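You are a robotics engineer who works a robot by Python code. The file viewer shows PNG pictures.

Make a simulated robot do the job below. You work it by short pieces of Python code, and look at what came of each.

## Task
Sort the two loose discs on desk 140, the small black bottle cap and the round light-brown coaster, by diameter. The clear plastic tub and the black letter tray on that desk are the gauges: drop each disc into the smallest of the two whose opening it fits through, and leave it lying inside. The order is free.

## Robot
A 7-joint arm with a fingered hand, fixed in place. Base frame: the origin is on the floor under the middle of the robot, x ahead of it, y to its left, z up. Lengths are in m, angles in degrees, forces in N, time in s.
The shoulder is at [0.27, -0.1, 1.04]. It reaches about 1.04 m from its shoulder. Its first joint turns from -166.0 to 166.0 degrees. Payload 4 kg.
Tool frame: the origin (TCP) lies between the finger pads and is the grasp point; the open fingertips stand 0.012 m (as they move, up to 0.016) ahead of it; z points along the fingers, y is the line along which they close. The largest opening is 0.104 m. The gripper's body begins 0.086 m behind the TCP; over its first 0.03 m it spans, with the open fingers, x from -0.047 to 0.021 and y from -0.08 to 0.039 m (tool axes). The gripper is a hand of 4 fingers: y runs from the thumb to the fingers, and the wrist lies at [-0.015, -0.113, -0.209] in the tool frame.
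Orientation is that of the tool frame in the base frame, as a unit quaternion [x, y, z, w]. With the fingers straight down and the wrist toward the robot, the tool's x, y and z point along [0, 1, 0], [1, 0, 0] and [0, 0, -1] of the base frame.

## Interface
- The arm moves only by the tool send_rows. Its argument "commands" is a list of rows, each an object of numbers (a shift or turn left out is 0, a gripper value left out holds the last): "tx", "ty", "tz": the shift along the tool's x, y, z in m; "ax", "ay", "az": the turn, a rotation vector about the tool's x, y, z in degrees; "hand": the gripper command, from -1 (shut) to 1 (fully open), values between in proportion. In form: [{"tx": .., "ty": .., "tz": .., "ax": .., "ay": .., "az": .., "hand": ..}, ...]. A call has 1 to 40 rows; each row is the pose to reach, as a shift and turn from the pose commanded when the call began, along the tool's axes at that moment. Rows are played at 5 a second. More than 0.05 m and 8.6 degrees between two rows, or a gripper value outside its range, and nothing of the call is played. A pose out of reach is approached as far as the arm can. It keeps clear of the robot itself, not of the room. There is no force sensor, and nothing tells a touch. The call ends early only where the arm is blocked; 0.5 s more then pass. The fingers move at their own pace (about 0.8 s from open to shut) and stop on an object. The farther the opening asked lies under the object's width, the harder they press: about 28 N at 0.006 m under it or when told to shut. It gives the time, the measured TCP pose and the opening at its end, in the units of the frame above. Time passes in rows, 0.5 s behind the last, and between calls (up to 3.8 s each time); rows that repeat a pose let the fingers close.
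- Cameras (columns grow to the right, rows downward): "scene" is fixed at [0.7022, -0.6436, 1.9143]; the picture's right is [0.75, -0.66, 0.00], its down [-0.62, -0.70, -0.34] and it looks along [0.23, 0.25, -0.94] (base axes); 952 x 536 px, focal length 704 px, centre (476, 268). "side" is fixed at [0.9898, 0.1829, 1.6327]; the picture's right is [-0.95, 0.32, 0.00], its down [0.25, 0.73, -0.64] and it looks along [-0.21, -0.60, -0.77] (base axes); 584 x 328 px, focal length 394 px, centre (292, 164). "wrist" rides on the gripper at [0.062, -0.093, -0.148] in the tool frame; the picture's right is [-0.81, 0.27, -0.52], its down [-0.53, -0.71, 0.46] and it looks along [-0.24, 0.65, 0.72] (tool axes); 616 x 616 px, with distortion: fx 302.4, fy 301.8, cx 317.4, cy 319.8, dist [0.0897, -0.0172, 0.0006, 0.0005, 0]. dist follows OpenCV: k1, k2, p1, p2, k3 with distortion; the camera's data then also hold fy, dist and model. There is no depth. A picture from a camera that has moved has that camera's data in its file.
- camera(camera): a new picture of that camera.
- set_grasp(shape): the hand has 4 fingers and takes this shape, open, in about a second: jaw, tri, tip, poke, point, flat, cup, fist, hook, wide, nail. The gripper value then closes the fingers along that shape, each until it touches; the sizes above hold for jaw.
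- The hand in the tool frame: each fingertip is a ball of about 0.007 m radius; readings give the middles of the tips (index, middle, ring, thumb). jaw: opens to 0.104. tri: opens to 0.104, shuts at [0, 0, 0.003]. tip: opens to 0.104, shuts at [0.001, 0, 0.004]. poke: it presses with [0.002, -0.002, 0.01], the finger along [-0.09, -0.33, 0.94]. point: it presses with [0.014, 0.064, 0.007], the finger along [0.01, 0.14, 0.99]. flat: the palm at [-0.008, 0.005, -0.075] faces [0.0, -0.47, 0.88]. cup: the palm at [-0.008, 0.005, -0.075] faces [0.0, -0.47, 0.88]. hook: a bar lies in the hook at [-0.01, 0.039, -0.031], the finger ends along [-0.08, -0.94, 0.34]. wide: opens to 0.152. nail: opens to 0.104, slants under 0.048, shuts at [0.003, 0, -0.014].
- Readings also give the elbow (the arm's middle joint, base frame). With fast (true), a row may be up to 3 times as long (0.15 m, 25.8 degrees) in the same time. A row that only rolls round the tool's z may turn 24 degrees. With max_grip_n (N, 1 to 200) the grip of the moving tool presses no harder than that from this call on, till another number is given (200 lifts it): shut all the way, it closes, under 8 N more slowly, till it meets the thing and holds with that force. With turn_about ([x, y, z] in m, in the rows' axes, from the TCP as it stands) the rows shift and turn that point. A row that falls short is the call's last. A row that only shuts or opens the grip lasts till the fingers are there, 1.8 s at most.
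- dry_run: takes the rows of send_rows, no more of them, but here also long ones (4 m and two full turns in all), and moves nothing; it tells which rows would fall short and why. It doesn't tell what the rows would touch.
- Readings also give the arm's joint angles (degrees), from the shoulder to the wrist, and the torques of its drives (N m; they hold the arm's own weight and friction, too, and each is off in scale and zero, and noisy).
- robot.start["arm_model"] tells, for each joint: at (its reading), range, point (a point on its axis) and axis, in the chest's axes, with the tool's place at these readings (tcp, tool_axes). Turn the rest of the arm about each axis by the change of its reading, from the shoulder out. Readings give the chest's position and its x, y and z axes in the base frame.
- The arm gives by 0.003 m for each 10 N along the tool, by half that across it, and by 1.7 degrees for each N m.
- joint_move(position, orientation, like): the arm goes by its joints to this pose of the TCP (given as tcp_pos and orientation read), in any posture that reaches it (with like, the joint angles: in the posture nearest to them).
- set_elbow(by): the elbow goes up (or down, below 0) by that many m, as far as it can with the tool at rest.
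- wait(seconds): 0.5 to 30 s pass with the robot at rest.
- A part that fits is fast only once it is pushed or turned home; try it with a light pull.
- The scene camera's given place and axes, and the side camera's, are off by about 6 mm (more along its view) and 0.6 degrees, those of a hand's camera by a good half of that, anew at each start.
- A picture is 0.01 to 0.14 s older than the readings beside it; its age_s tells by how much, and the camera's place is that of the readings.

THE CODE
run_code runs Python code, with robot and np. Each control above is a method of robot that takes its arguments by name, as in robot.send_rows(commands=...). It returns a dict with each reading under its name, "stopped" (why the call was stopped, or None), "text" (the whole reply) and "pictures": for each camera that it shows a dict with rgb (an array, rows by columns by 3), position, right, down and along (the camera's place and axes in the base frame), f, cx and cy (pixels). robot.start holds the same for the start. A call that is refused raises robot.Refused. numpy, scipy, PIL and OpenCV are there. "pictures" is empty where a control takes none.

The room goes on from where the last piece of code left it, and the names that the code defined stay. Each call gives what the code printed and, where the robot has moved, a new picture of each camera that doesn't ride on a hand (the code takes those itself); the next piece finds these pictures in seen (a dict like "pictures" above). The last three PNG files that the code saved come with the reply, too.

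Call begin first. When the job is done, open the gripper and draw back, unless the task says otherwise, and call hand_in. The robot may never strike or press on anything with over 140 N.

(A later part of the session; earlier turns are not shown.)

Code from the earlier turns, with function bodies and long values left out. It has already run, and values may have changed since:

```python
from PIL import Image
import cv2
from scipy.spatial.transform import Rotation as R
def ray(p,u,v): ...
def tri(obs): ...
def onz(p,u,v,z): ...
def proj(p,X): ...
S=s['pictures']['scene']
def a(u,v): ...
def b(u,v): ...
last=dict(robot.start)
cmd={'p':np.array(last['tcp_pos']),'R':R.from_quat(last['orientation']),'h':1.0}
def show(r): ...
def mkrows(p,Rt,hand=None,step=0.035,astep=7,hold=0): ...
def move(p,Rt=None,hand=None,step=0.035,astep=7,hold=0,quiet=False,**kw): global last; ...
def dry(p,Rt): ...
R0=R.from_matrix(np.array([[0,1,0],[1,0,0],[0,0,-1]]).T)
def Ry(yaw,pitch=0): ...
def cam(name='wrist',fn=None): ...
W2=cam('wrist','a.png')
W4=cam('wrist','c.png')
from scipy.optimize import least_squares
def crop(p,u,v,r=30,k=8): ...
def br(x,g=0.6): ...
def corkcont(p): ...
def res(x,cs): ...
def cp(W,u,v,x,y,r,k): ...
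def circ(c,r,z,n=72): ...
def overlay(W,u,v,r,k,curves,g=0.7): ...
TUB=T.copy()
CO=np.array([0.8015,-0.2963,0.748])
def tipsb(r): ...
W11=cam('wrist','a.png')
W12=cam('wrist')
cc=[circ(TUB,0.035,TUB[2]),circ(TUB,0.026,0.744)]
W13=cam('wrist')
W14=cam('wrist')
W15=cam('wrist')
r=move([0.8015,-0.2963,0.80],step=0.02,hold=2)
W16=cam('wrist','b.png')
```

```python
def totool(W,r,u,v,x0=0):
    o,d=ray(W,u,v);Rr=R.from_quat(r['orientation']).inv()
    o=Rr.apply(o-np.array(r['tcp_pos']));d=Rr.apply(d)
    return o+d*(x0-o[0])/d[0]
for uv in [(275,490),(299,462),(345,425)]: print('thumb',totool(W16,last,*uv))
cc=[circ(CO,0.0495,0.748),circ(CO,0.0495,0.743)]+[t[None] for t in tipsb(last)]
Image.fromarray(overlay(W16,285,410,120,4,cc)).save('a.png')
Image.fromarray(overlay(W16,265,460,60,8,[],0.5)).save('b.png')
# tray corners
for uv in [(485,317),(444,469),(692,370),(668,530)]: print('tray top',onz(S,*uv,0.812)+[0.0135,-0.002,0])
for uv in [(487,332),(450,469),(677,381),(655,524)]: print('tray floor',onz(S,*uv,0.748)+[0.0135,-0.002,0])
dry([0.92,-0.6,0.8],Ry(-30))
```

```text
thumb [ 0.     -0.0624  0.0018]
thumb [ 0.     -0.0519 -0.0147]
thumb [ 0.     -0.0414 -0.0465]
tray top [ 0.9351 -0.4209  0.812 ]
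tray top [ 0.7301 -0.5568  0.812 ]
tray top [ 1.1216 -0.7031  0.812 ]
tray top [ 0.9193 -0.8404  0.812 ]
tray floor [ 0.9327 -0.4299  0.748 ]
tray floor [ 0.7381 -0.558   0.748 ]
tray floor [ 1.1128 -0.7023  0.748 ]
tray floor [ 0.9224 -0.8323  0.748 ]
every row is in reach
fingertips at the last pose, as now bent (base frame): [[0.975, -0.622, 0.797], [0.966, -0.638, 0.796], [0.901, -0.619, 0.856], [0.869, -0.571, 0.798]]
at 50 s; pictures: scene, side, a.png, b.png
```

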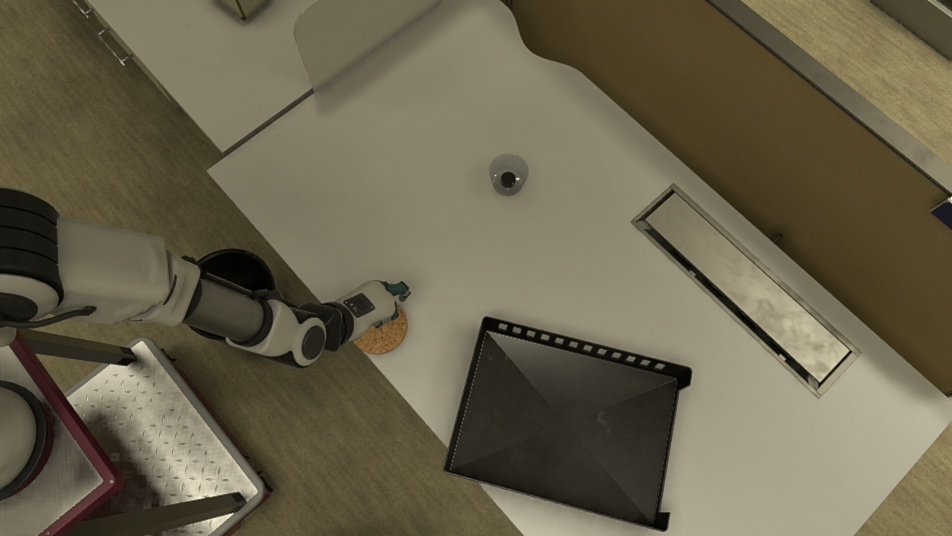

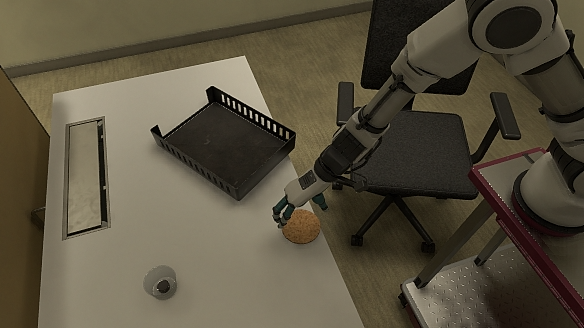

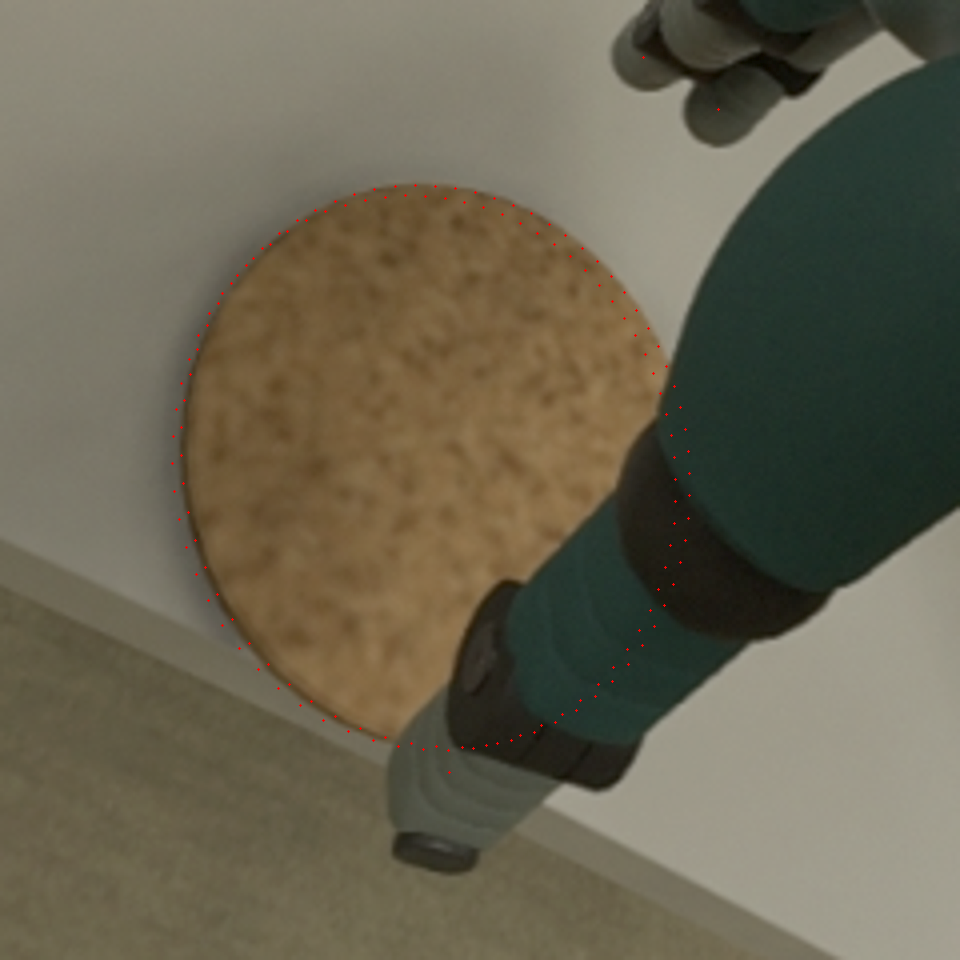

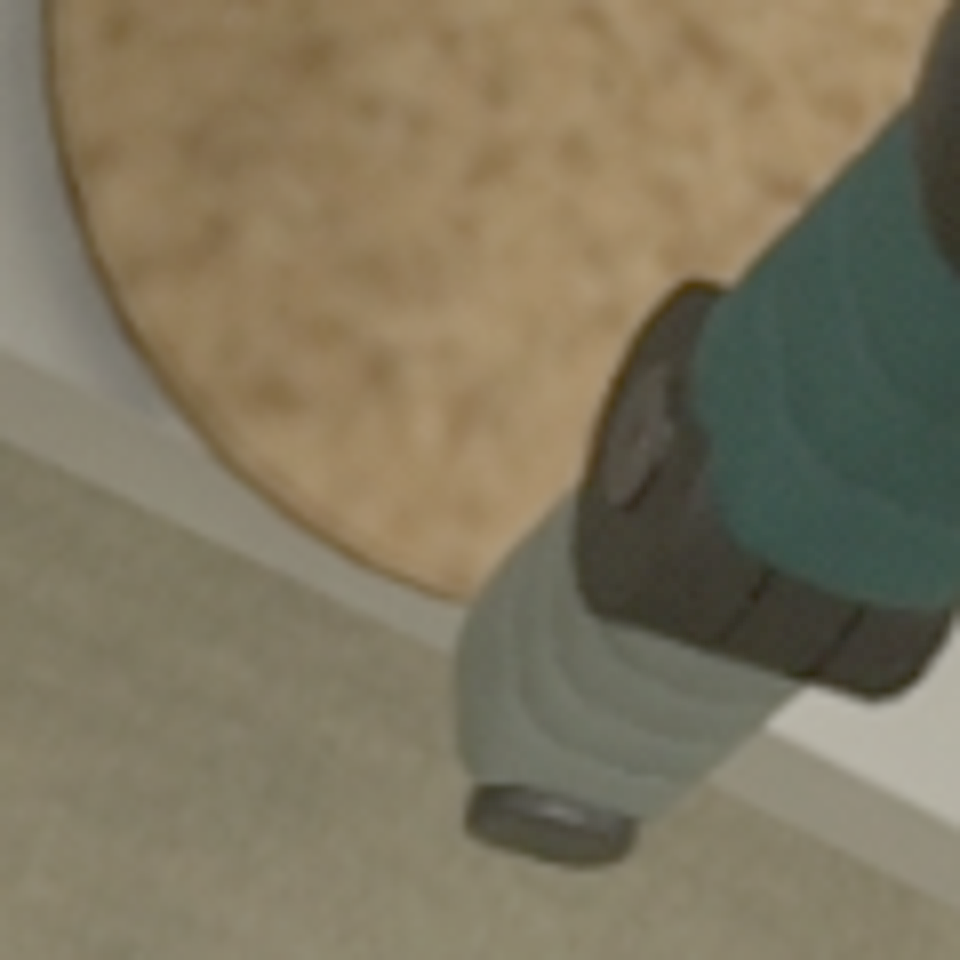

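```python
RG=Ry(0,2)*R.from_euler('y',-2.5,degrees=True)
r=move([0.8015,-0.2963,0.762],RG,step=0.01,hold=2);print(tipsb(r))
W17=cam('wrist')
cc=[circ(CO,0.0495,0.7475)]+[t[None] for t in tipsb(last)]
Image.fromarray(overlay(W17,295,390,120,4,cc)).save('a.png')
```

```text
t 52.0 pos [0.8021, -0.296, 0.7621] q [0.707, 0.707, -0.004, 0.028] w 0.1035 stop None
  joints [11.9, 44.6, -17.2, 121.7, 135.1, 32.8, -152.9] tq [0.63, -24.4, -2.33, -3.96, 0.05, 0.59, -0.03]
  err [0.0006 0.0003 0.0001] [-0.0936  0.0562  0.0408]
[[ 0.8609 -0.2869  0.7608]
 [ 0.8614 -0.3048  0.7609]
 [ 0.7931 -0.3181  0.82  ]
 [ 0.7428 -0.2958  0.7584]]
at 52 s; pictures: scene, side, a.png
```

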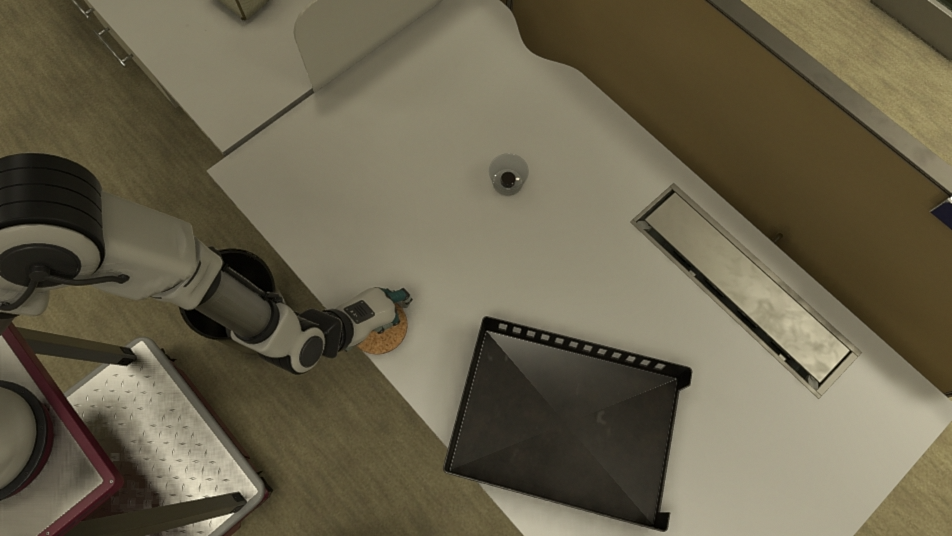

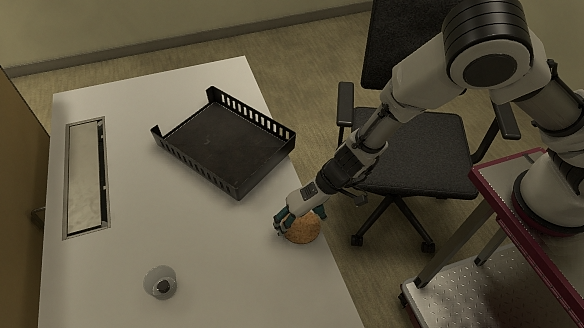

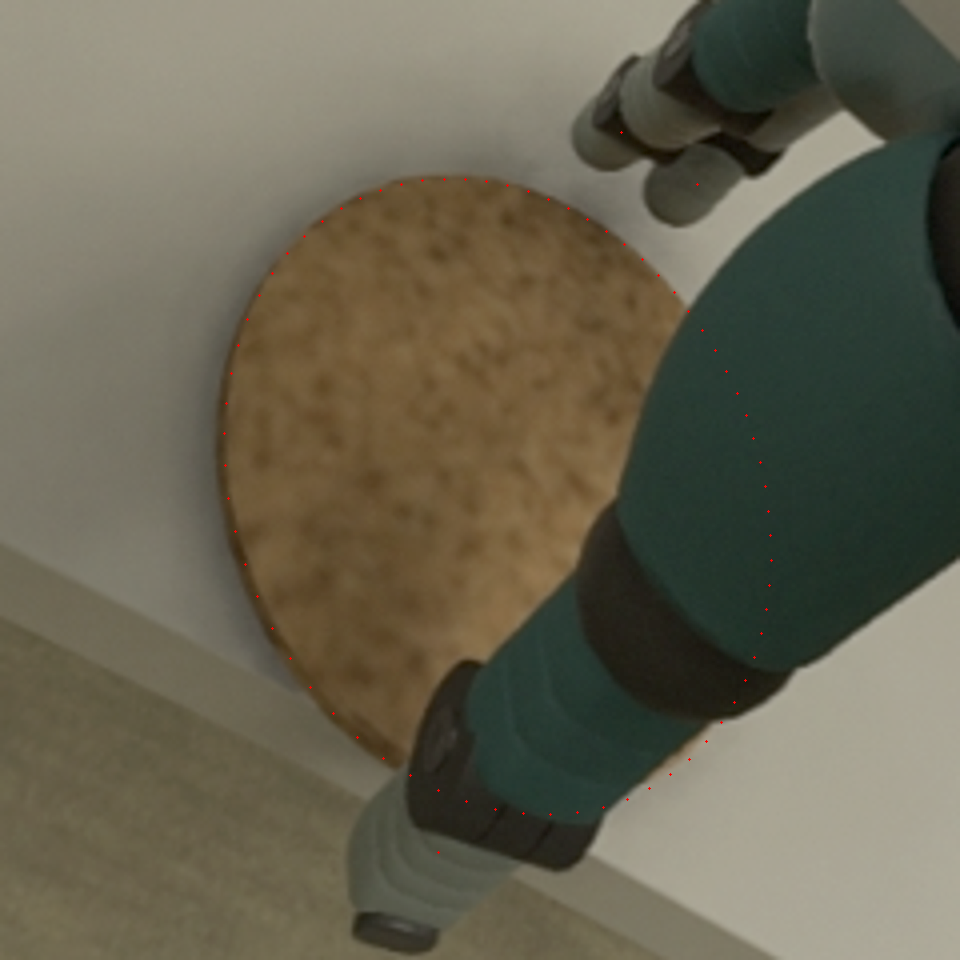

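```python
for z in (0.757,0.7545,0.753,0.752,0.751,0.750):
    r=move([0.8018,-0.2975,z],RG,hold=1,quiet=True)
    print(z,r['tcp_pos'],r['orientation'],r['joint torques'],r['width'])
    if r['joint torques'][1]>-22.8: break
print(r['fingertips'])
W18=cam('wrist')
Image.fromarray(overlay(W18,295,390,120,4,[])).save('a.png')
```

```text
0.757 [0.8016, -0.2982, 0.7557] [0.707, 0.707, -0.004, 0.028] [0.24, -24.08, -2.93, -4.22, 0.2, 0.71, -0.07] 0.1036
0.7545 [0.8003, -0.2975, 0.7533] [0.707, 0.707, -0.004, 0.028] [0.02, -24.38, -2.97, -4.02, 0.2, 0.72, -0.11] 0.1036
0.753 [0.8004, -0.2972, 0.7521] [0.707, 0.707, -0.004, 0.028] [-0.03, -24.38, -3.0, -4.14, 0.19, 0.74, -0.1] 0.1036
0.752 [0.8005, -0.298, 0.7513] [0.707, 0.706, -0.003, 0.028] [0.32, -22.59, -3.05, -3.39, 0.13, 0.4, -0.09] 0.1035
[[0.0092, 0.0587, 0.0029], [-0.0087, 0.0592, 0.0036], [-0.0247, -0.007, -0.0571], [0.0003, -0.0594, 0.0017]]
at 54 s; pictures: scene, side, a.png
```

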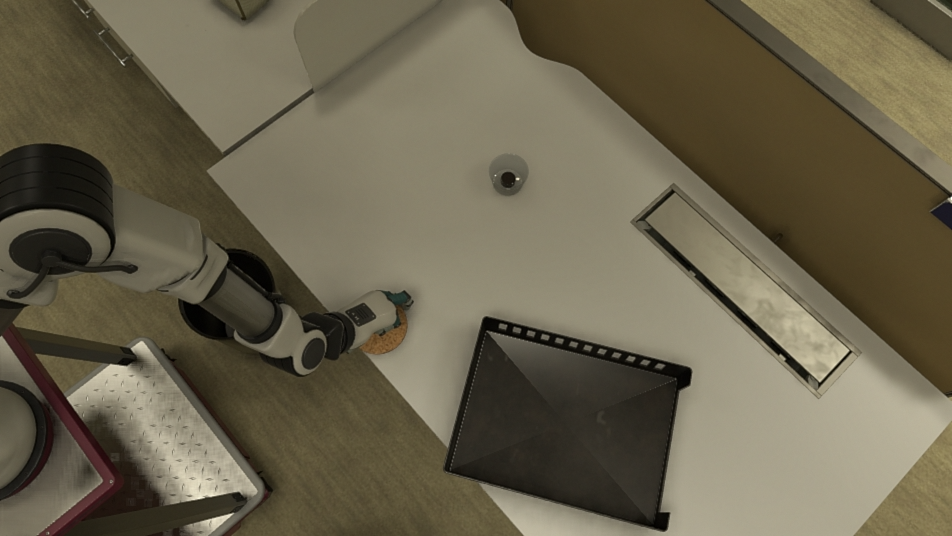

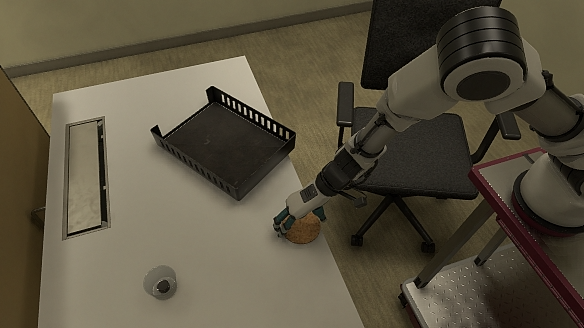

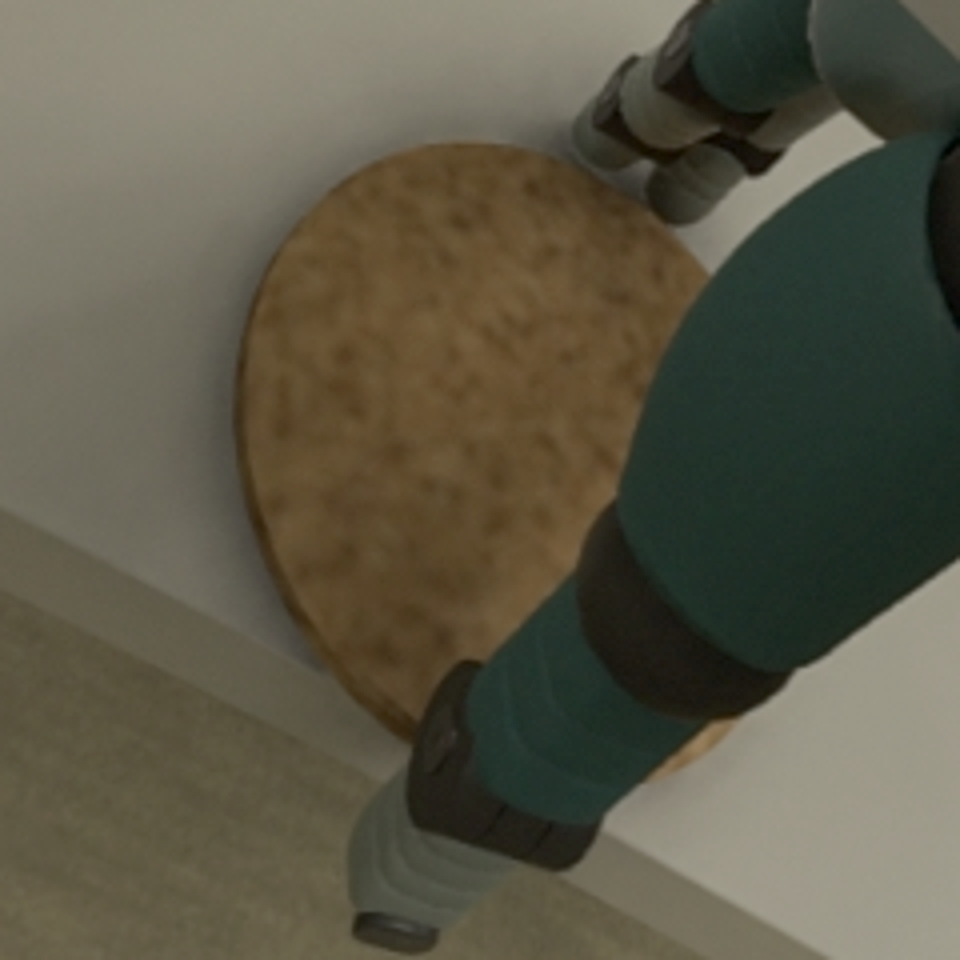

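```python
r=move(cmd['p'],hand=0.68,hold=6,max_grip_n=5);print(r['fingertips'])
W19=cam('wrist')
Image.fromarray(overlay(W19,295,390,120,4,[])).save('a.png')
```

```text
t 55.9 pos [0.8006, -0.2978, 0.7515] q [0.706, 0.707, -0.004, 0.028] w 0.0949 stop None
  joints [9.3, 46.8, -20.6, 121.5, 135.0, 35.7, -151.3] tq [0.34, -22.72, -2.98, -3.15, 0.05, 0.24, -0.09]
  err [-0.0012 -0.0003 -0.0005] [-0.0968  0.0566  0.1218]
[[0.0091, 0.0544, 0.0039], [-0.0093, 0.0547, 0.0035], [-0.0251, -0.0057, -0.0637], [-0.0003, -0.0548, 0.0026]]
at 56 s; pictures: scene, side, a.png
```

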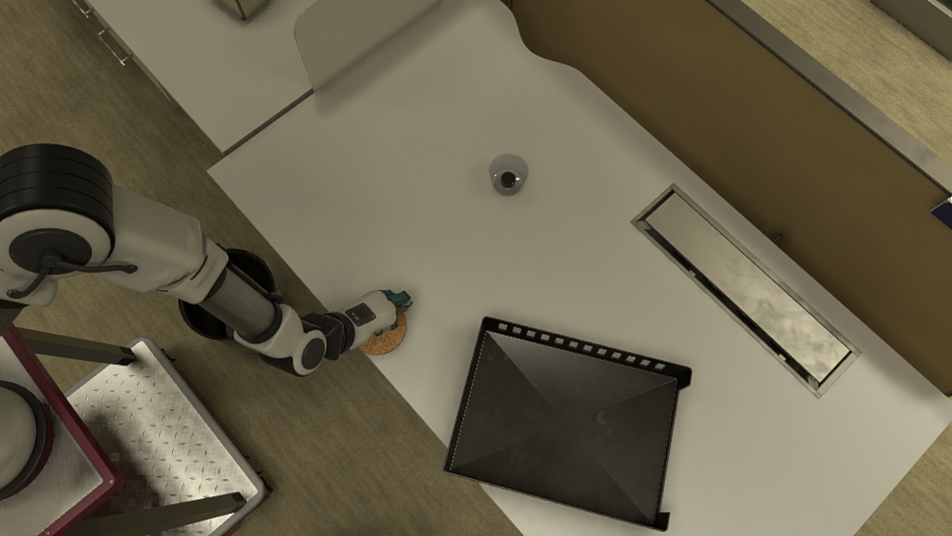

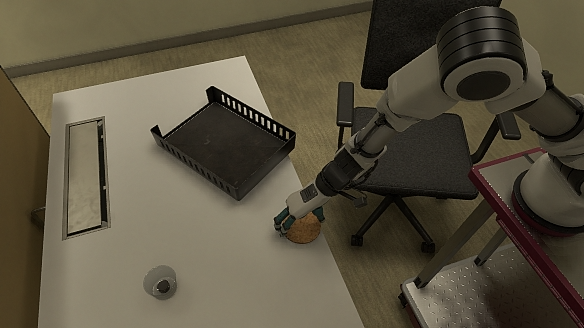

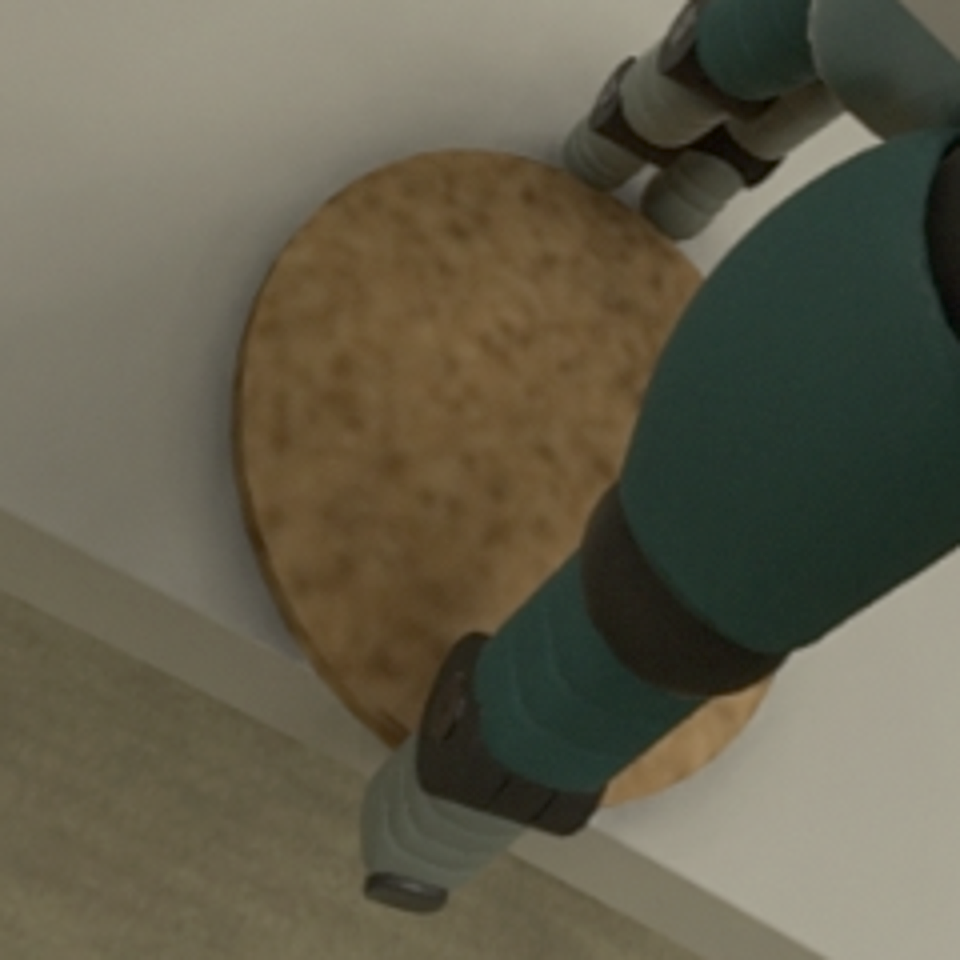

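```python
r=move([0.8018,-0.2975,0.762],step=0.002,hold=1);print(r['fingertips'])
W20=cam('wrist')
Image.fromarray(overlay(W20,295,390,120,4,[])).save('a.png')
r=robot.wait(seconds=8);show(r);print(r['fingertips'])
W21=cam('wrist')
Image.fromarray(overlay(W21,295,390,120,4,[])).save('b.png')
def shift(Wa,Wb,box):
    x0,y0,x1,y1=box
    A=cv2.cvtColor(Wa['rgb'],cv2.COLOR_RGB2GRAY).astype(np.float32);B=cv2.cvtColor(Wb['rgb'],cv2.COLOR_RGB2GRAY).astype(np.float32)
    M=np.eye(2,3,dtype=np.float32)
    try:
        c,M=cv2.findTransformECC(A[y0:y1,x0:x1].copy(),B[y0:y1,x0:x1].copy(),M,cv2.MOTION_TRANSLATION)
        return round(c,3),M[:,2]
    except Exception as e: return None
for bx in [(275,318,320,355),(245,385,290,430)]:
    print(shift(W19,W20,bx),shift(W20,W21,bx))
```

```text
t 57.8 pos [0.7998, -0.2971, 0.7608] q [0.707, 0.706, -0.004, 0.027] w 0.0904 stop None
  joints [9.3, 45.5, -20.5, 121.7, 133.7, 34.6, -150.2] tq [0.34, -24.7, -2.82, -4.32, 0.05, 0.55, -0.01]
  err [-0.002   0.0004 -0.0012] [-0.0129  0.134  -0.0406]
[[0.0088, 0.0502, 0.0043], [-0.0086, 0.0475, 0.0048], [-0.0244, -0.0073, -0.0568], [0.0001, -0.0494, 0.0052]]
t 65.8 pos [0.8002, -0.2972, 0.761] q [0.707, 0.706, -0.004, 0.027] w 0.0881 stop None
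  joints [9.3, 45.5, -20.5, 121.6, 133.6, 34.5, -150.1] tq [0.25, -24.23, -3.0, -4.07, 0.13, 0.66, -0.07]
[[0.0085, 0.0512, 0.004], [-0.0089, 0.05, 0.0036], [-0.0248, -0.0064, -0.0555], [0.0, -0.0507, 0.003]]
(0.676, array([-2.0149, -3.8883], dtype=float32)) (0.935, array([-0.126 ,  0.1883], dtype=float32))
(0.59, array([  2.1039, -11.201 ], dtype=float32)) (0.979, array([-0.9788,  0.643 ], dtype=float32))
at 66 s; pictures: scene, side, a.png, b.png
```

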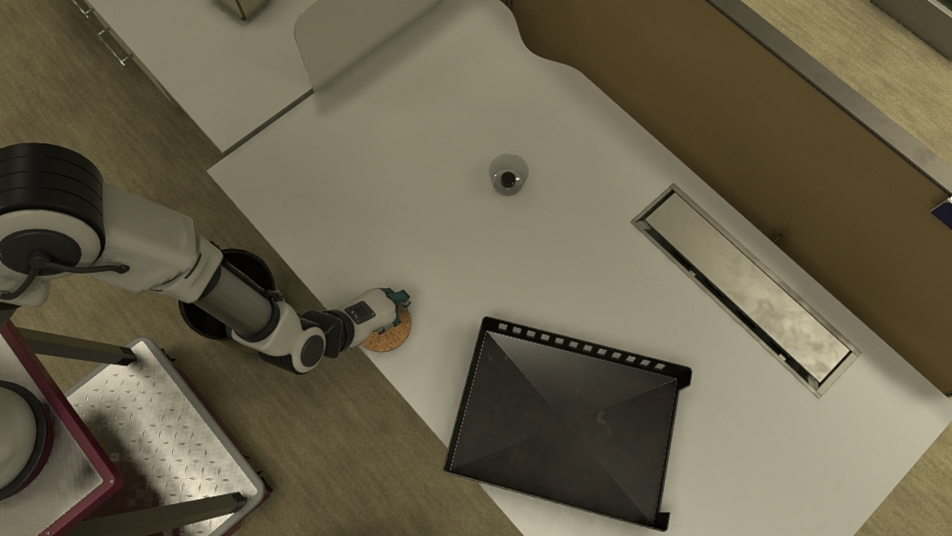

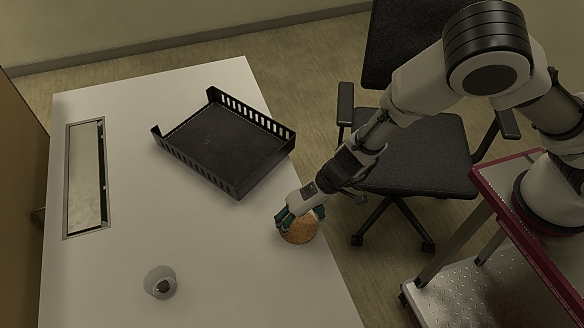

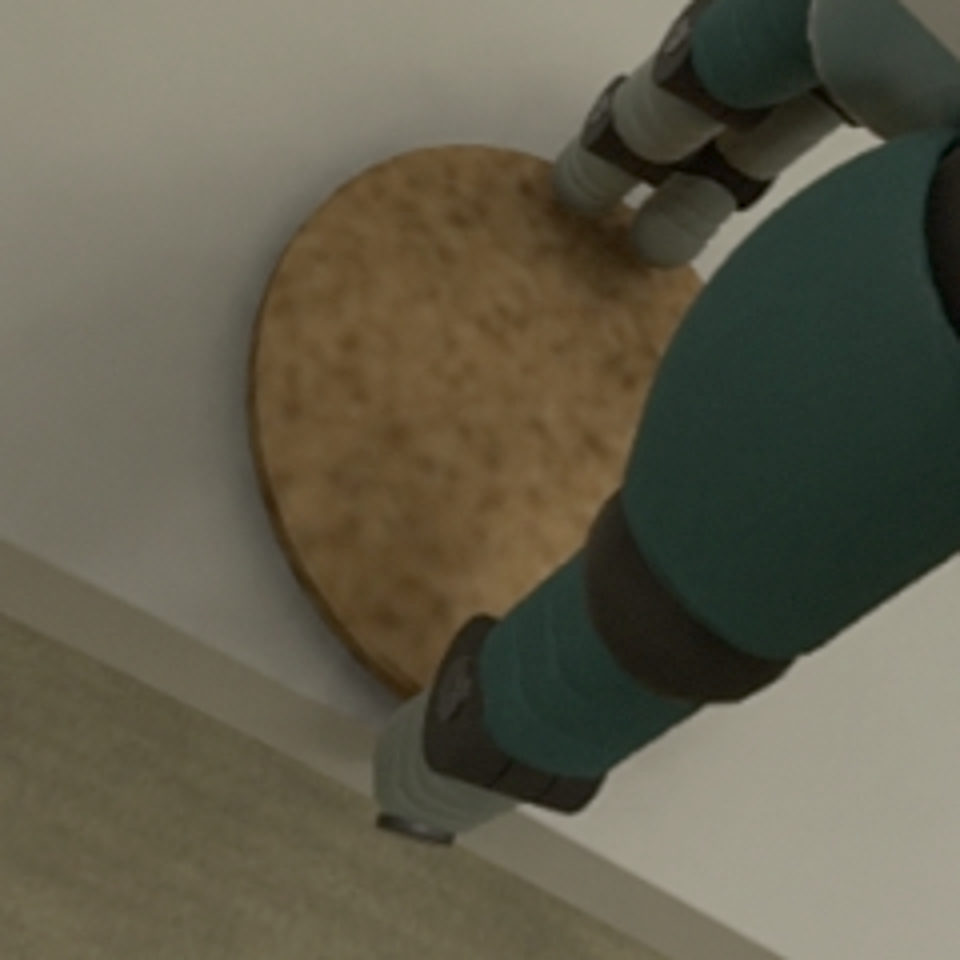

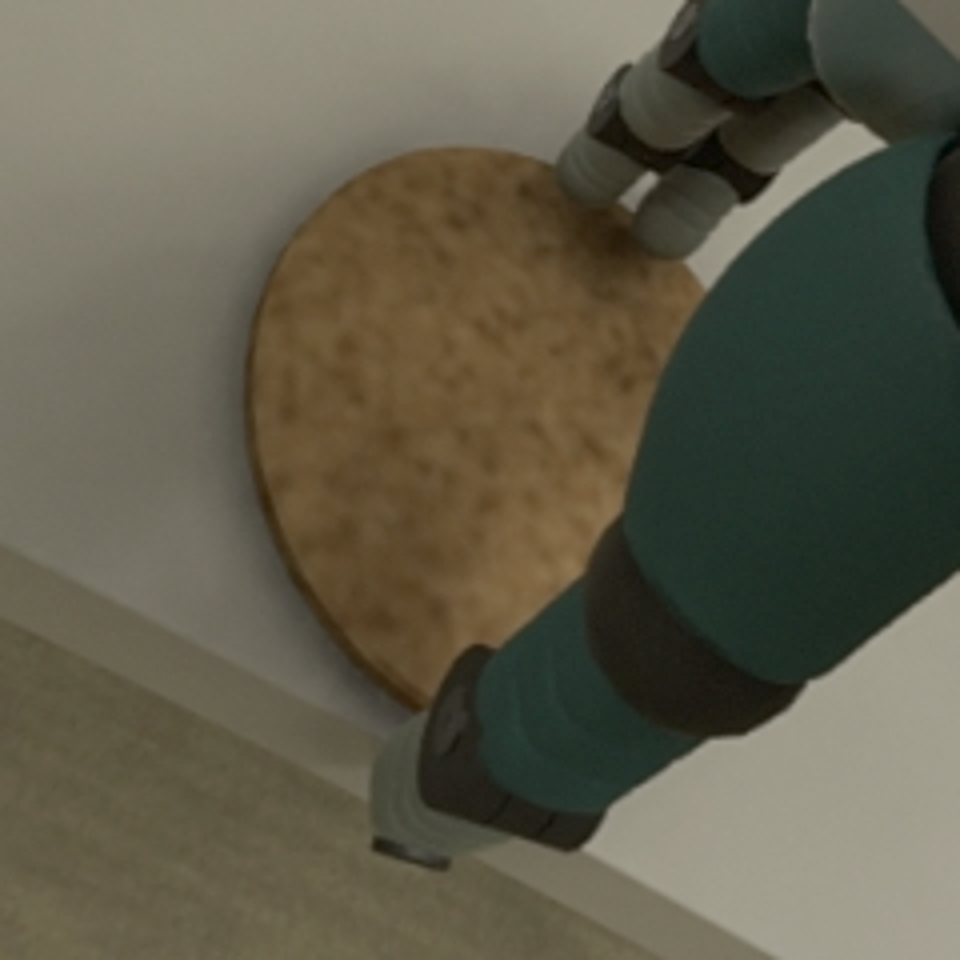

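```python
r=move(cmd['p']+[-0.002,0,0],hand=1,hold=4)
r=move([0.795,-0.2975,0.78],step=0.008)
r=move([0.79,-0.34,0.84],R0,step=0.02,hold=2)
W22=cam('wrist','a.png')
def fitco(W,z=0.747):
    c=corkcont(W)
    g=least_squares(lambda x:res([x[0],x[1],z,x[2]],[(W,c)]),[0.79,-0.3,0.05],loss='soft_l1',f_scale=0.0005);return g.x,np.std(g.fun)
print(fitco(W22))
R2=R.from_matrix(np.array([[0,-1,0],[0,0,-1],[1,0,0]]).T)
print(R2.as_quat())
dry([0.70,-0.30,0.85],R2)
```

```text
t 66.8 pos [0.7987, -0.2984, 0.7613] q [0.707, 0.706, -0.004, 0.027] w 0.097 stop None
  joints [9.3, 45.3, -20.7, 121.9, 133.6, 34.7, -150.2] tq [0.4, -24.21, -2.91, -3.98, 0.14, 0.62, -0.03]
  err [-0.0011 -0.0009 -0.0007] [-0.0129  0.134  -0.0406]
t 67.9 pos [0.7951, -0.2985, 0.7786] q [0.707, 0.706, -0.004, 0.027] w 0.097 stop None
  joints [9.4, 42.6, -20.9, 123.1, 131.4, 33.6, -148.8] tq [0.52, -24.08, -2.59, -4.46, 0.04, 0.56, -0.02]
  err [ 0.0001 -0.001  -0.0014] [-0.0129  0.134  -0.0406]
t 69.2 pos [0.7887, -0.3404, 0.8403] q [0.707, 0.707, -0.001, 0.002] w 0.097 stop None
  joints [19.5, 35.1, -15.5, 119.0, 105.8, 26.9, -129.2] tq [0.25, -22.36, -2.1, -5.55, 0.24, 0.59, -0.09]
  err [-0.0013 -0.0004  0.0003] [-0.2431 -0.081   0.    ]
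(array([ 0.8104, -0.2992,  0.0497]), np.float64(0.00027978890791967905))
[ 0.5 -0.5  0.5 -0.5]
would fall short: row 23 (row 23: joint 4 at its end (1 is at the shoulder); short by 0.006 m and 9.0 degrees; no clear posture reaches the last pose from here; it does with the tool turned by [0.0, 15.0, 0.0] degrees about the base axes)
fingertips at the last pose, as now bent (base frame): [[0.703, -0.31, 0.791], [0.704, -0.292, 0.79], [0.645, -0.276, 0.856], [0.7, -0.301, 0.908]]
at 70 s; pictures: scene, side, a.png
```

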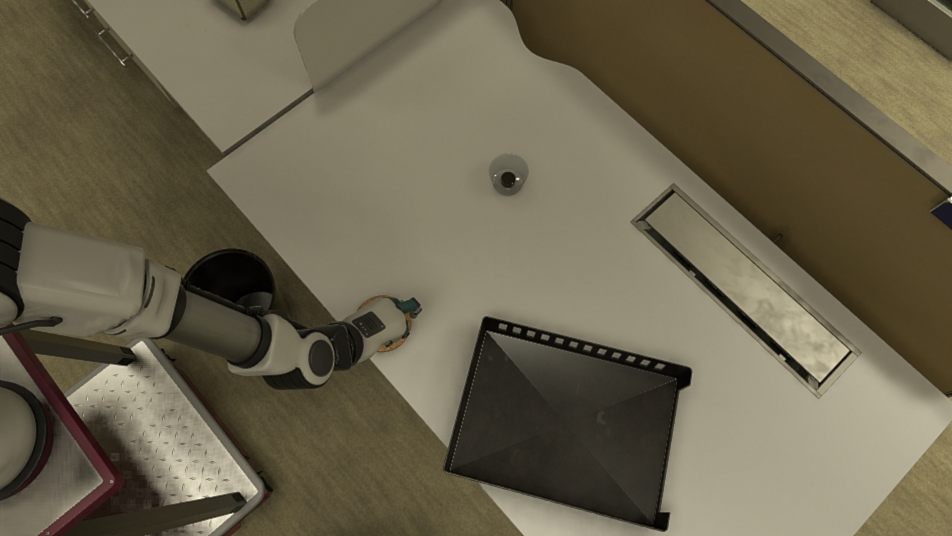

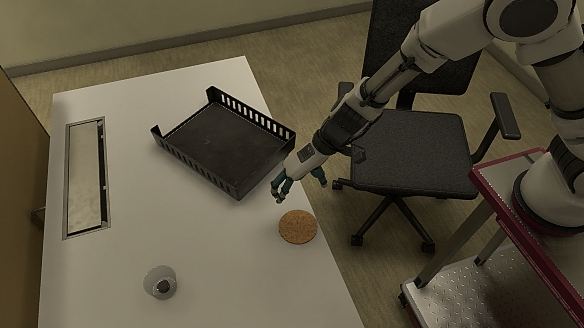

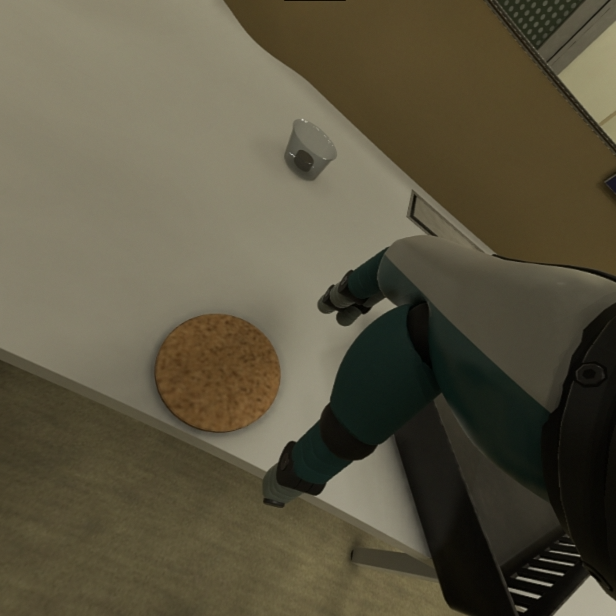

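```python
am=robot.start['arm_model'];q0=np.array(am['at']);CH=np.array([0.2705,-0.0013,1.0389]);CR=np.array(robot.start['chest axes']).T
PT=np.array(am['point']);AX=np.array(am['axis']);AX/=np.linalg.norm(AX,axis=1)[:,None];RN=np.array(am['range'])
def fk(q):
    Rm=np.eye(3);t=np.zeros(3);pts=[]
    for i in range(7):
        pts.append(Rm@PT[i]+t)
        Ri=R.from_rotvec(AX[i]*np.radians(q[i]-q0[i])).as_matrix()
        t=t+Rm@(PT[i]-Ri@PT[i]);Rm=Rm@Ri
    p=CH+CR@(Rm@np.array(am['tcp'])+t)
    return p,R.from_matrix(CR@Rm@np.array(am['tool_axes']).T),CH+np.array(pts)@CR.T
print(fk(last['joint angles'])[0],last['tcp_pos'])
def ik(p,Rt,qi,w=0.0003):
    qi=np.clip(np.array(qi,float),RN[:,0]+1,RN[:,1]-1)
    def f(q):
        a,b,_=fk(q);return np.r_[(a-p)*10,(b*Rt.inv()).as_rotvec(),w*np.radians(q-qi)]
    g=least_squares(f,qi,bounds=(RN[:,0],RN[:,1]));return g.x,np.linalg.norm(g.fun[:6])
def RP(yaw=0,down=0): return R.from_euler('z',yaw,degrees=True)*R.from_euler('y',down,degrees=True)*R2
rng=np.random.default_rng(0)
np.set_printoptions(linewidth=170)
for yaw in (0,20,35):
  for p in ([0.737,-0.3,0.745],):
    print('yaw',yaw,p)
    sols=[]
    for k in range(14):
        qi=[rng.uniform(0,110),rng.uniform(0,70),rng.uniform(-60,60),120,rng.uniform(-150,150),rng.uniform(-90,90),rng.uniform(-150,150)]
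        q,e=ik(np.array(p),RP(yaw),qi)
        if e<0.003: print(q.round(0),'elbow',fk(q)[2][3].round(2),'wrist',fk(q)[2][5].round(2))
```

```text
[ 0.787  -0.3396  0.842 ] [0.7887, -0.3404, 0.8403]
yaw 0 [0.737, -0.3, 0.745]
[  8.  64. -28. 138. 149.  81.  15.] elbow [ 0.66 -0.17  1.19] wrist [ 0.53 -0.29  0.86]
[ 75.  71.  38. 138. 164.  49. -55.] elbow [ 0.4  -0.49  1.15] wrist [ 0.53 -0.28  0.86]
[ 101.  104.   64.  138. -164.   49. -119.] elbow [ 0.23 -0.51  0.92] wrist [ 0.53 -0.29  0.86]
[ 101.  104.   64.  138. -164.   49. -119.] elbow [ 0.23 -0.51  0.92] wrist [ 0.53 -0.29  0.86]
[ 49.  59.  13. 138. 152.  60. -23.] elbow [ 0.53 -0.39  1.22] wrist [ 0.53 -0.28  0.86]
[ 50.  59.  14. 138. 152.  60. -23.] elbow [ 0.53 -0.39  1.22] wrist [ 0.53 -0.28  0.86]
[ 101.  104.   64.  138. -164.   49. -119.] elbow [ 0.23 -0.51  0.92] wrist [ 0.53 -0.29  0.86]
[ 42.  58.   6. 138. 150.  63. -15.] elbow [ 0.56 -0.35  1.23] wrist [ 0.53 -0.28  0.86]
[ 101.  104.   64.  138. -164.   49. -119.] elbow [ 0.23 -0.51  0.92] wrist [ 0.53 -0.29  0.86]
[  15.   61.  -20.  138.  -31.  -76. -172.] elbow [ 0.64 -0.21  1.21] wrist [ 0.53 -0.29  0.86]
[ 23.  59. -12. 138. 149.  72.   1.] elbow [ 0.62 -0.26  1.22] wrist [ 0.53 -0.29  0.86]
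[ 46.  59.  11. 138. -29. -61. 160.] elbow [ 0.54 -0.37  1.23] wrist [ 0.53 -0.29  0.86]
[ 60.  62.  24. 138. -25. -55. 146.] elbow [ 0.48 -0.43  1.2 ] wrist [ 0.53 -0.29  0.86]
[ 86.  81.  49. 138.  -5. -46. 103.] elbow [ 0.33 -0.52  1.08] wrist [ 0.53 -0.29  0.86]
yaw 20 [0.737, -0.3, 0.745]
[ 64.  60.  21. 130. 123.  40. -21.] elbow [ 0.45 -0.44  1.22] wrist [ 0.54 -0.36  0.86]
[  6.  70. -40. 130. 128.  90.  16.] elbow [ 0.67 -0.17  1.15] wrist [ 0.54 -0.36  0.86]
[ 80.  68.  38. 130. 134.  26. -42.] elbow [ 0.37 -0.49  1.17] wrist [ 0.54 -0.36  0.86]
[ 42.  57.  -2. 130. 120.  58.  -7.] elbow [ 0.55 -0.35  1.24] wrist [ 0.54 -0.36  0.86]
[  98.   88.   58.  130. -156.   18. -126.] elbow [ 0.24 -0.52  1.03] wrist [ 0.54 -0.36  0.86]
[  99.   90.   59.  130. -150.   19. -133.] elbow [ 0.23 -0.52  1.02] wrist [ 0.54 -0.36  0.86]
[  16.   64.  -29.  130.  -56.  -80. -172.] elbow [ 0.64 -0.23  1.2 ] wrist [ 0.54 -0.36  0.86]
[ 49.  57.   5. 130. 121.  53. -10.] elbow [ 0.52 -0.38  1.24] wrist [ 0.54 -0.36  0.86]
[ 43.  57.  -2. 130. 120.  58.  -7.] elbow [ 0.55 -0.36  1.24] wrist [ 0.54 -0.36  0.86]
[ 71.  63.  28. 130. 126.  34. -28.] elbow [ 0.41 -0.47  1.2 ] wrist [ 0.54 -0.36  0.86]
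[ 27.  59. -18. 130. 122.  70.   2.] elbow [ 0.61 -0.29  1.22] wrist [ 0.54 -0.36  0.86]
[ 32.  58. -13. 130. 121.  67.  -1.] elbow [ 0.59 -0.31  1.23] wrist [ 0.54 -0.36  0.86]
[  97.   86.   56.  130. -164.   17. -117.] elbow [ 0.25 -0.53  1.05] wrist [ 0.54 -0.36  0.86]
[ 80.  68.  37. 130. -46. -26. 139.] elbow [ 0.37 -0.49  1.17] wrist [ 0.54 -0.36  0.86]
yaw 35 [0.737, -0.3, 0.745]
[ 93.  80.  53. 122. 162.  -4. -87.] elbow [ 0.28 -0.52  1.09] wrist [ 0.56 -0.41  0.86]
[ 55.  58.   9. 122.  95.  45.  -1.] elbow [ 0.49 -0.41  1.23] wrist [ 0.56 -0.41  0.86]
[ 57.  58.  11. 122.  94.  43.  -1.] elbow [ 0.48 -0.42  1.23] wrist [ 0.56 -0.41  0.86]
[ 90.  76.  49. 122.  47.   5.  30.] elbow [ 0.3  -0.52  1.11] wrist [ 0.56 -0.41  0.86]
[  17.   66.  -34.  122.  -71.  -83. -172.] elbow [ 0.65 -0.24  1.18] wrist [ 0.56 -0.41  0.86]
[ 95.  84.  56. 122. -61.   7. 134.] elbow [ 0.26 -0.53  1.06] wrist [ 0.56 -0.41  0.86]
[ 97.  86.  59. 122. 108. -11. -37.] elbow [ 0.25 -0.53  1.05] wrist [ 0.56 -0.41  0.86]
[ 69.  62.  25. 122.  90.  31.  -2.] elbow [ 0.42 -0.46  1.21] wrist [ 0.56 -0.41  0.86]
[  86.   73.   44.  122. -109.  -10. -172.] elbow [ 0.33 -0.51  1.14] wrist [ 0.56 -0.41  0.86]
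[ 92.  80.  52. 122. -10.   4.  85.] elbow [ 0.28 -0.52  1.09] wrist [ 0.56 -0.41  0.86]
[ 31.  60. -17. 122. 103.  68.   4.] elbow [ 0.59 -0.31  1.22] wrist [ 0.56 -0.41  0.86]
[ 61.  59.  16. 122.  93.  39.  -1.] elbow [ 0.46 -0.43  1.22] wrist [ 0.56 -0.41  0.86]
[ 60.  59.  15. 122.  93.  40.  -1.] elbow [ 0.47 -0.43  1.23] wrist [ 0.56 -0.41  0.86]
at 70 s; pictures: none, as the robot has not moved
```

```python
RS=Ry(0,-10)*R.from_euler('y',-2.5,degrees=True)
move([0.8165,-0.300,0.80],RS,step=0.02,hand=1)
r=move([0.8165,-0.300,0.771],RS,step=0.008,hold=1);print(tipsb(r))
for z in (0.768,0.7665,0.7655):
    r=move([0.8165,-0.300,z],RS,hold=1,quiet=True)
    print(z,r['tcp_pos'],r['joint torques'],r['width'])
W23=cam('wrist');Image.fromarray(overlay(W23,295,390,120,4,[])).save('a.png')
r=move([0.785,-0.300,0.7658],RS,step=0.003,hold=1);print(tipsb(r))
W24=cam('wrist');Image.fromarray(overlay(W24,295,390,120,4,[])).save('b.png')
```

```text
t 73.3 pos [0.8167, -0.301, 0.799] q [0.705, 0.704, -0.076, -0.047] w 0.097 stop None
  joints [13.0, 40.5, -13.5, 112.4, 86.3, 16.4, -104.4] tq [-0.35, -24.15, -2.13, -5.91, 0.04, 0.08, -0.05]
  err [ 0.0002 -0.001  -0.001 ] [ 0.1147 -0.0281 -0.3095]
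t 74.6 pos [0.8173, -0.2999, 0.7698] q [0.705, 0.704, -0.076, -0.047] w 0.097 stop None
  joints [15.2, 43.6, -10.7, 112.2, 97.9, 15.1, -116.7] tq [0.49, -25.5, -1.8, -5.49, -0.04, 0.31, -0.08]
  err [ 0.0008  0.0001 -0.0012] [ 0.1147 -0.0281 -0.3095]
[[ 0.8735 -0.2913  0.7567]
 [ 0.8751 -0.3098  0.756 ]
 [ 0.8207 -0.3224  0.8265]
 [ 0.7597 -0.3003  0.7786]]
0.768 [0.8178, -0.3002, 0.7675] [0.03, -25.32, -1.58, -5.41, 0.01, 0.15, -0.04] 0.097
0.7665 [0.8177, -0.3007, 0.7654] [-0.05, -25.75, -1.98, -5.41, 0.1, 0.28, -0.12] 0.097
0.7655 [0.8167, -0.3006, 0.7639] [0.04, -25.35, -2.01, -5.04, 0.13, 0.33, -0.11] 0.097
t 79.4 pos [0.7858, -0.3005, 0.7644] q [0.705, 0.704, -0.075, -0.046] w 0.097 stop None
  joints [13.1, 42.7, -14.9, 117.5, 108.9, 18.9, -128.2] tq [0.12, -24.3, -2.21, -4.47, 0.02, 0.31, -0.08]
  err [ 0.0008 -0.0005 -0.0014] [ 0.1151 -0.1895 -0.306 ]
[[ 0.8421 -0.2919  0.7515]
 [ 0.8437 -0.3103  0.7507]
 [ 0.789  -0.323   0.8211]
 [ 0.7281 -0.3009  0.7731]]
at 80 s; pictures: scene, side, a.png, b.png
```

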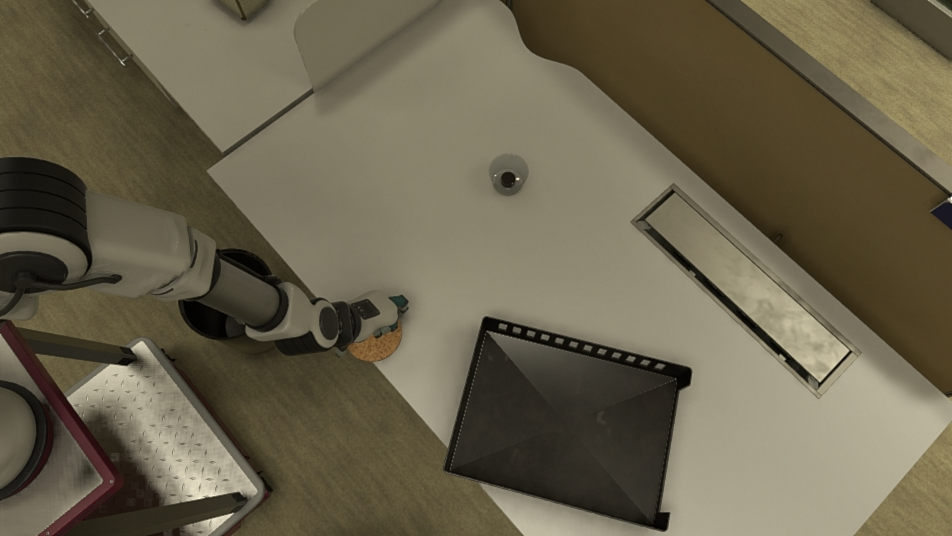

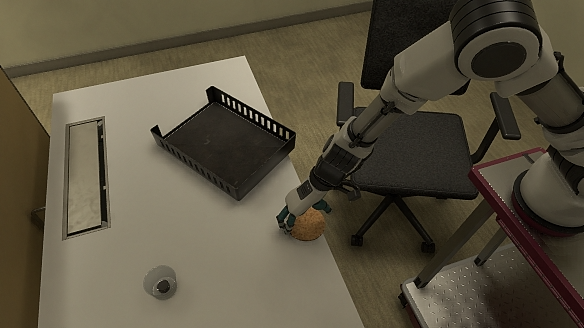

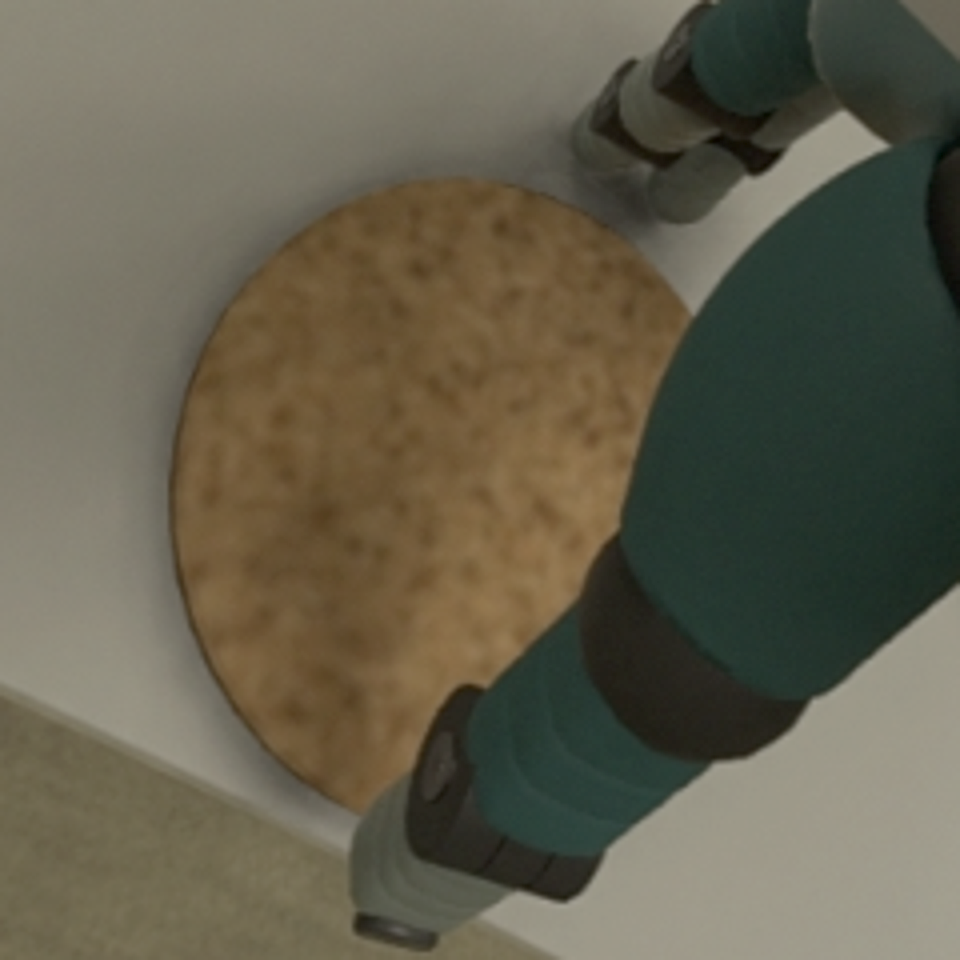

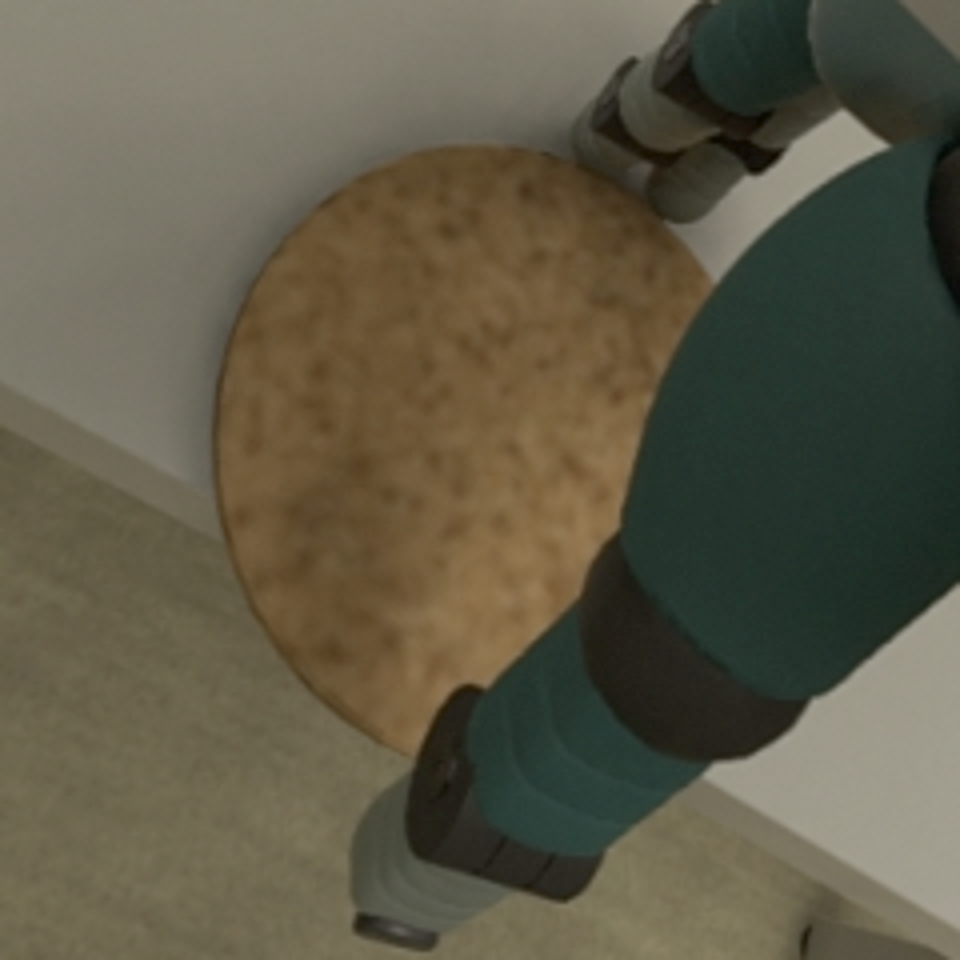

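```python
def c2p(x,y,u=295,v=390,r=120,k=4): return (u-r+(x+0.5)/k-0.5,v-r+(y+0.5)/k-0.5)
def fitpts(W,pts,z=0.7468):
    P=np.array([onz(W,*c2p(*q),z) for q in pts])
    g=least_squares(lambda x:np.hypot(P[:,0]-x[0],P[:,1]-x[1])-x[2],[0.78,-0.3,0.05]);return g.x,np.std(g.fun)
print(fitpts(W24,[(710,278),(620,188),(470,145),(340,187),(250,298),(218,440),(252,600),(320,692),(410,752)]))
for q in [(0,382),(110,440),(212,495),(720,777),(950,905)]: print(onz(W24,*c2p(*q),0.7428))
for q in [(0,684),(150,755),(340,846),(530,936)]: print('W23',onz(W23,*c2p(*q),0.7428))
```

```text
(array([ 0.7882, -0.3016,  0.0498]), np.float64(0.00013013853325569334))
[ 0.7566 -0.2305  0.7428]
[ 0.7567 -0.2467  0.7428]
[ 0.7567 -0.2628  0.7428]
[ 0.7571 -0.3582  0.7428]
[ 0.758  -0.4099  0.7428]
W23 [ 0.7552 -0.2514  0.7428]
W23 [ 0.7551 -0.2725  0.7428]
W23 [ 0.7551 -0.3019  0.7428]
W23 [ 0.7556 -0.3342  0.7428]
at 80 s; pictures: none, as the robot has not moved
```

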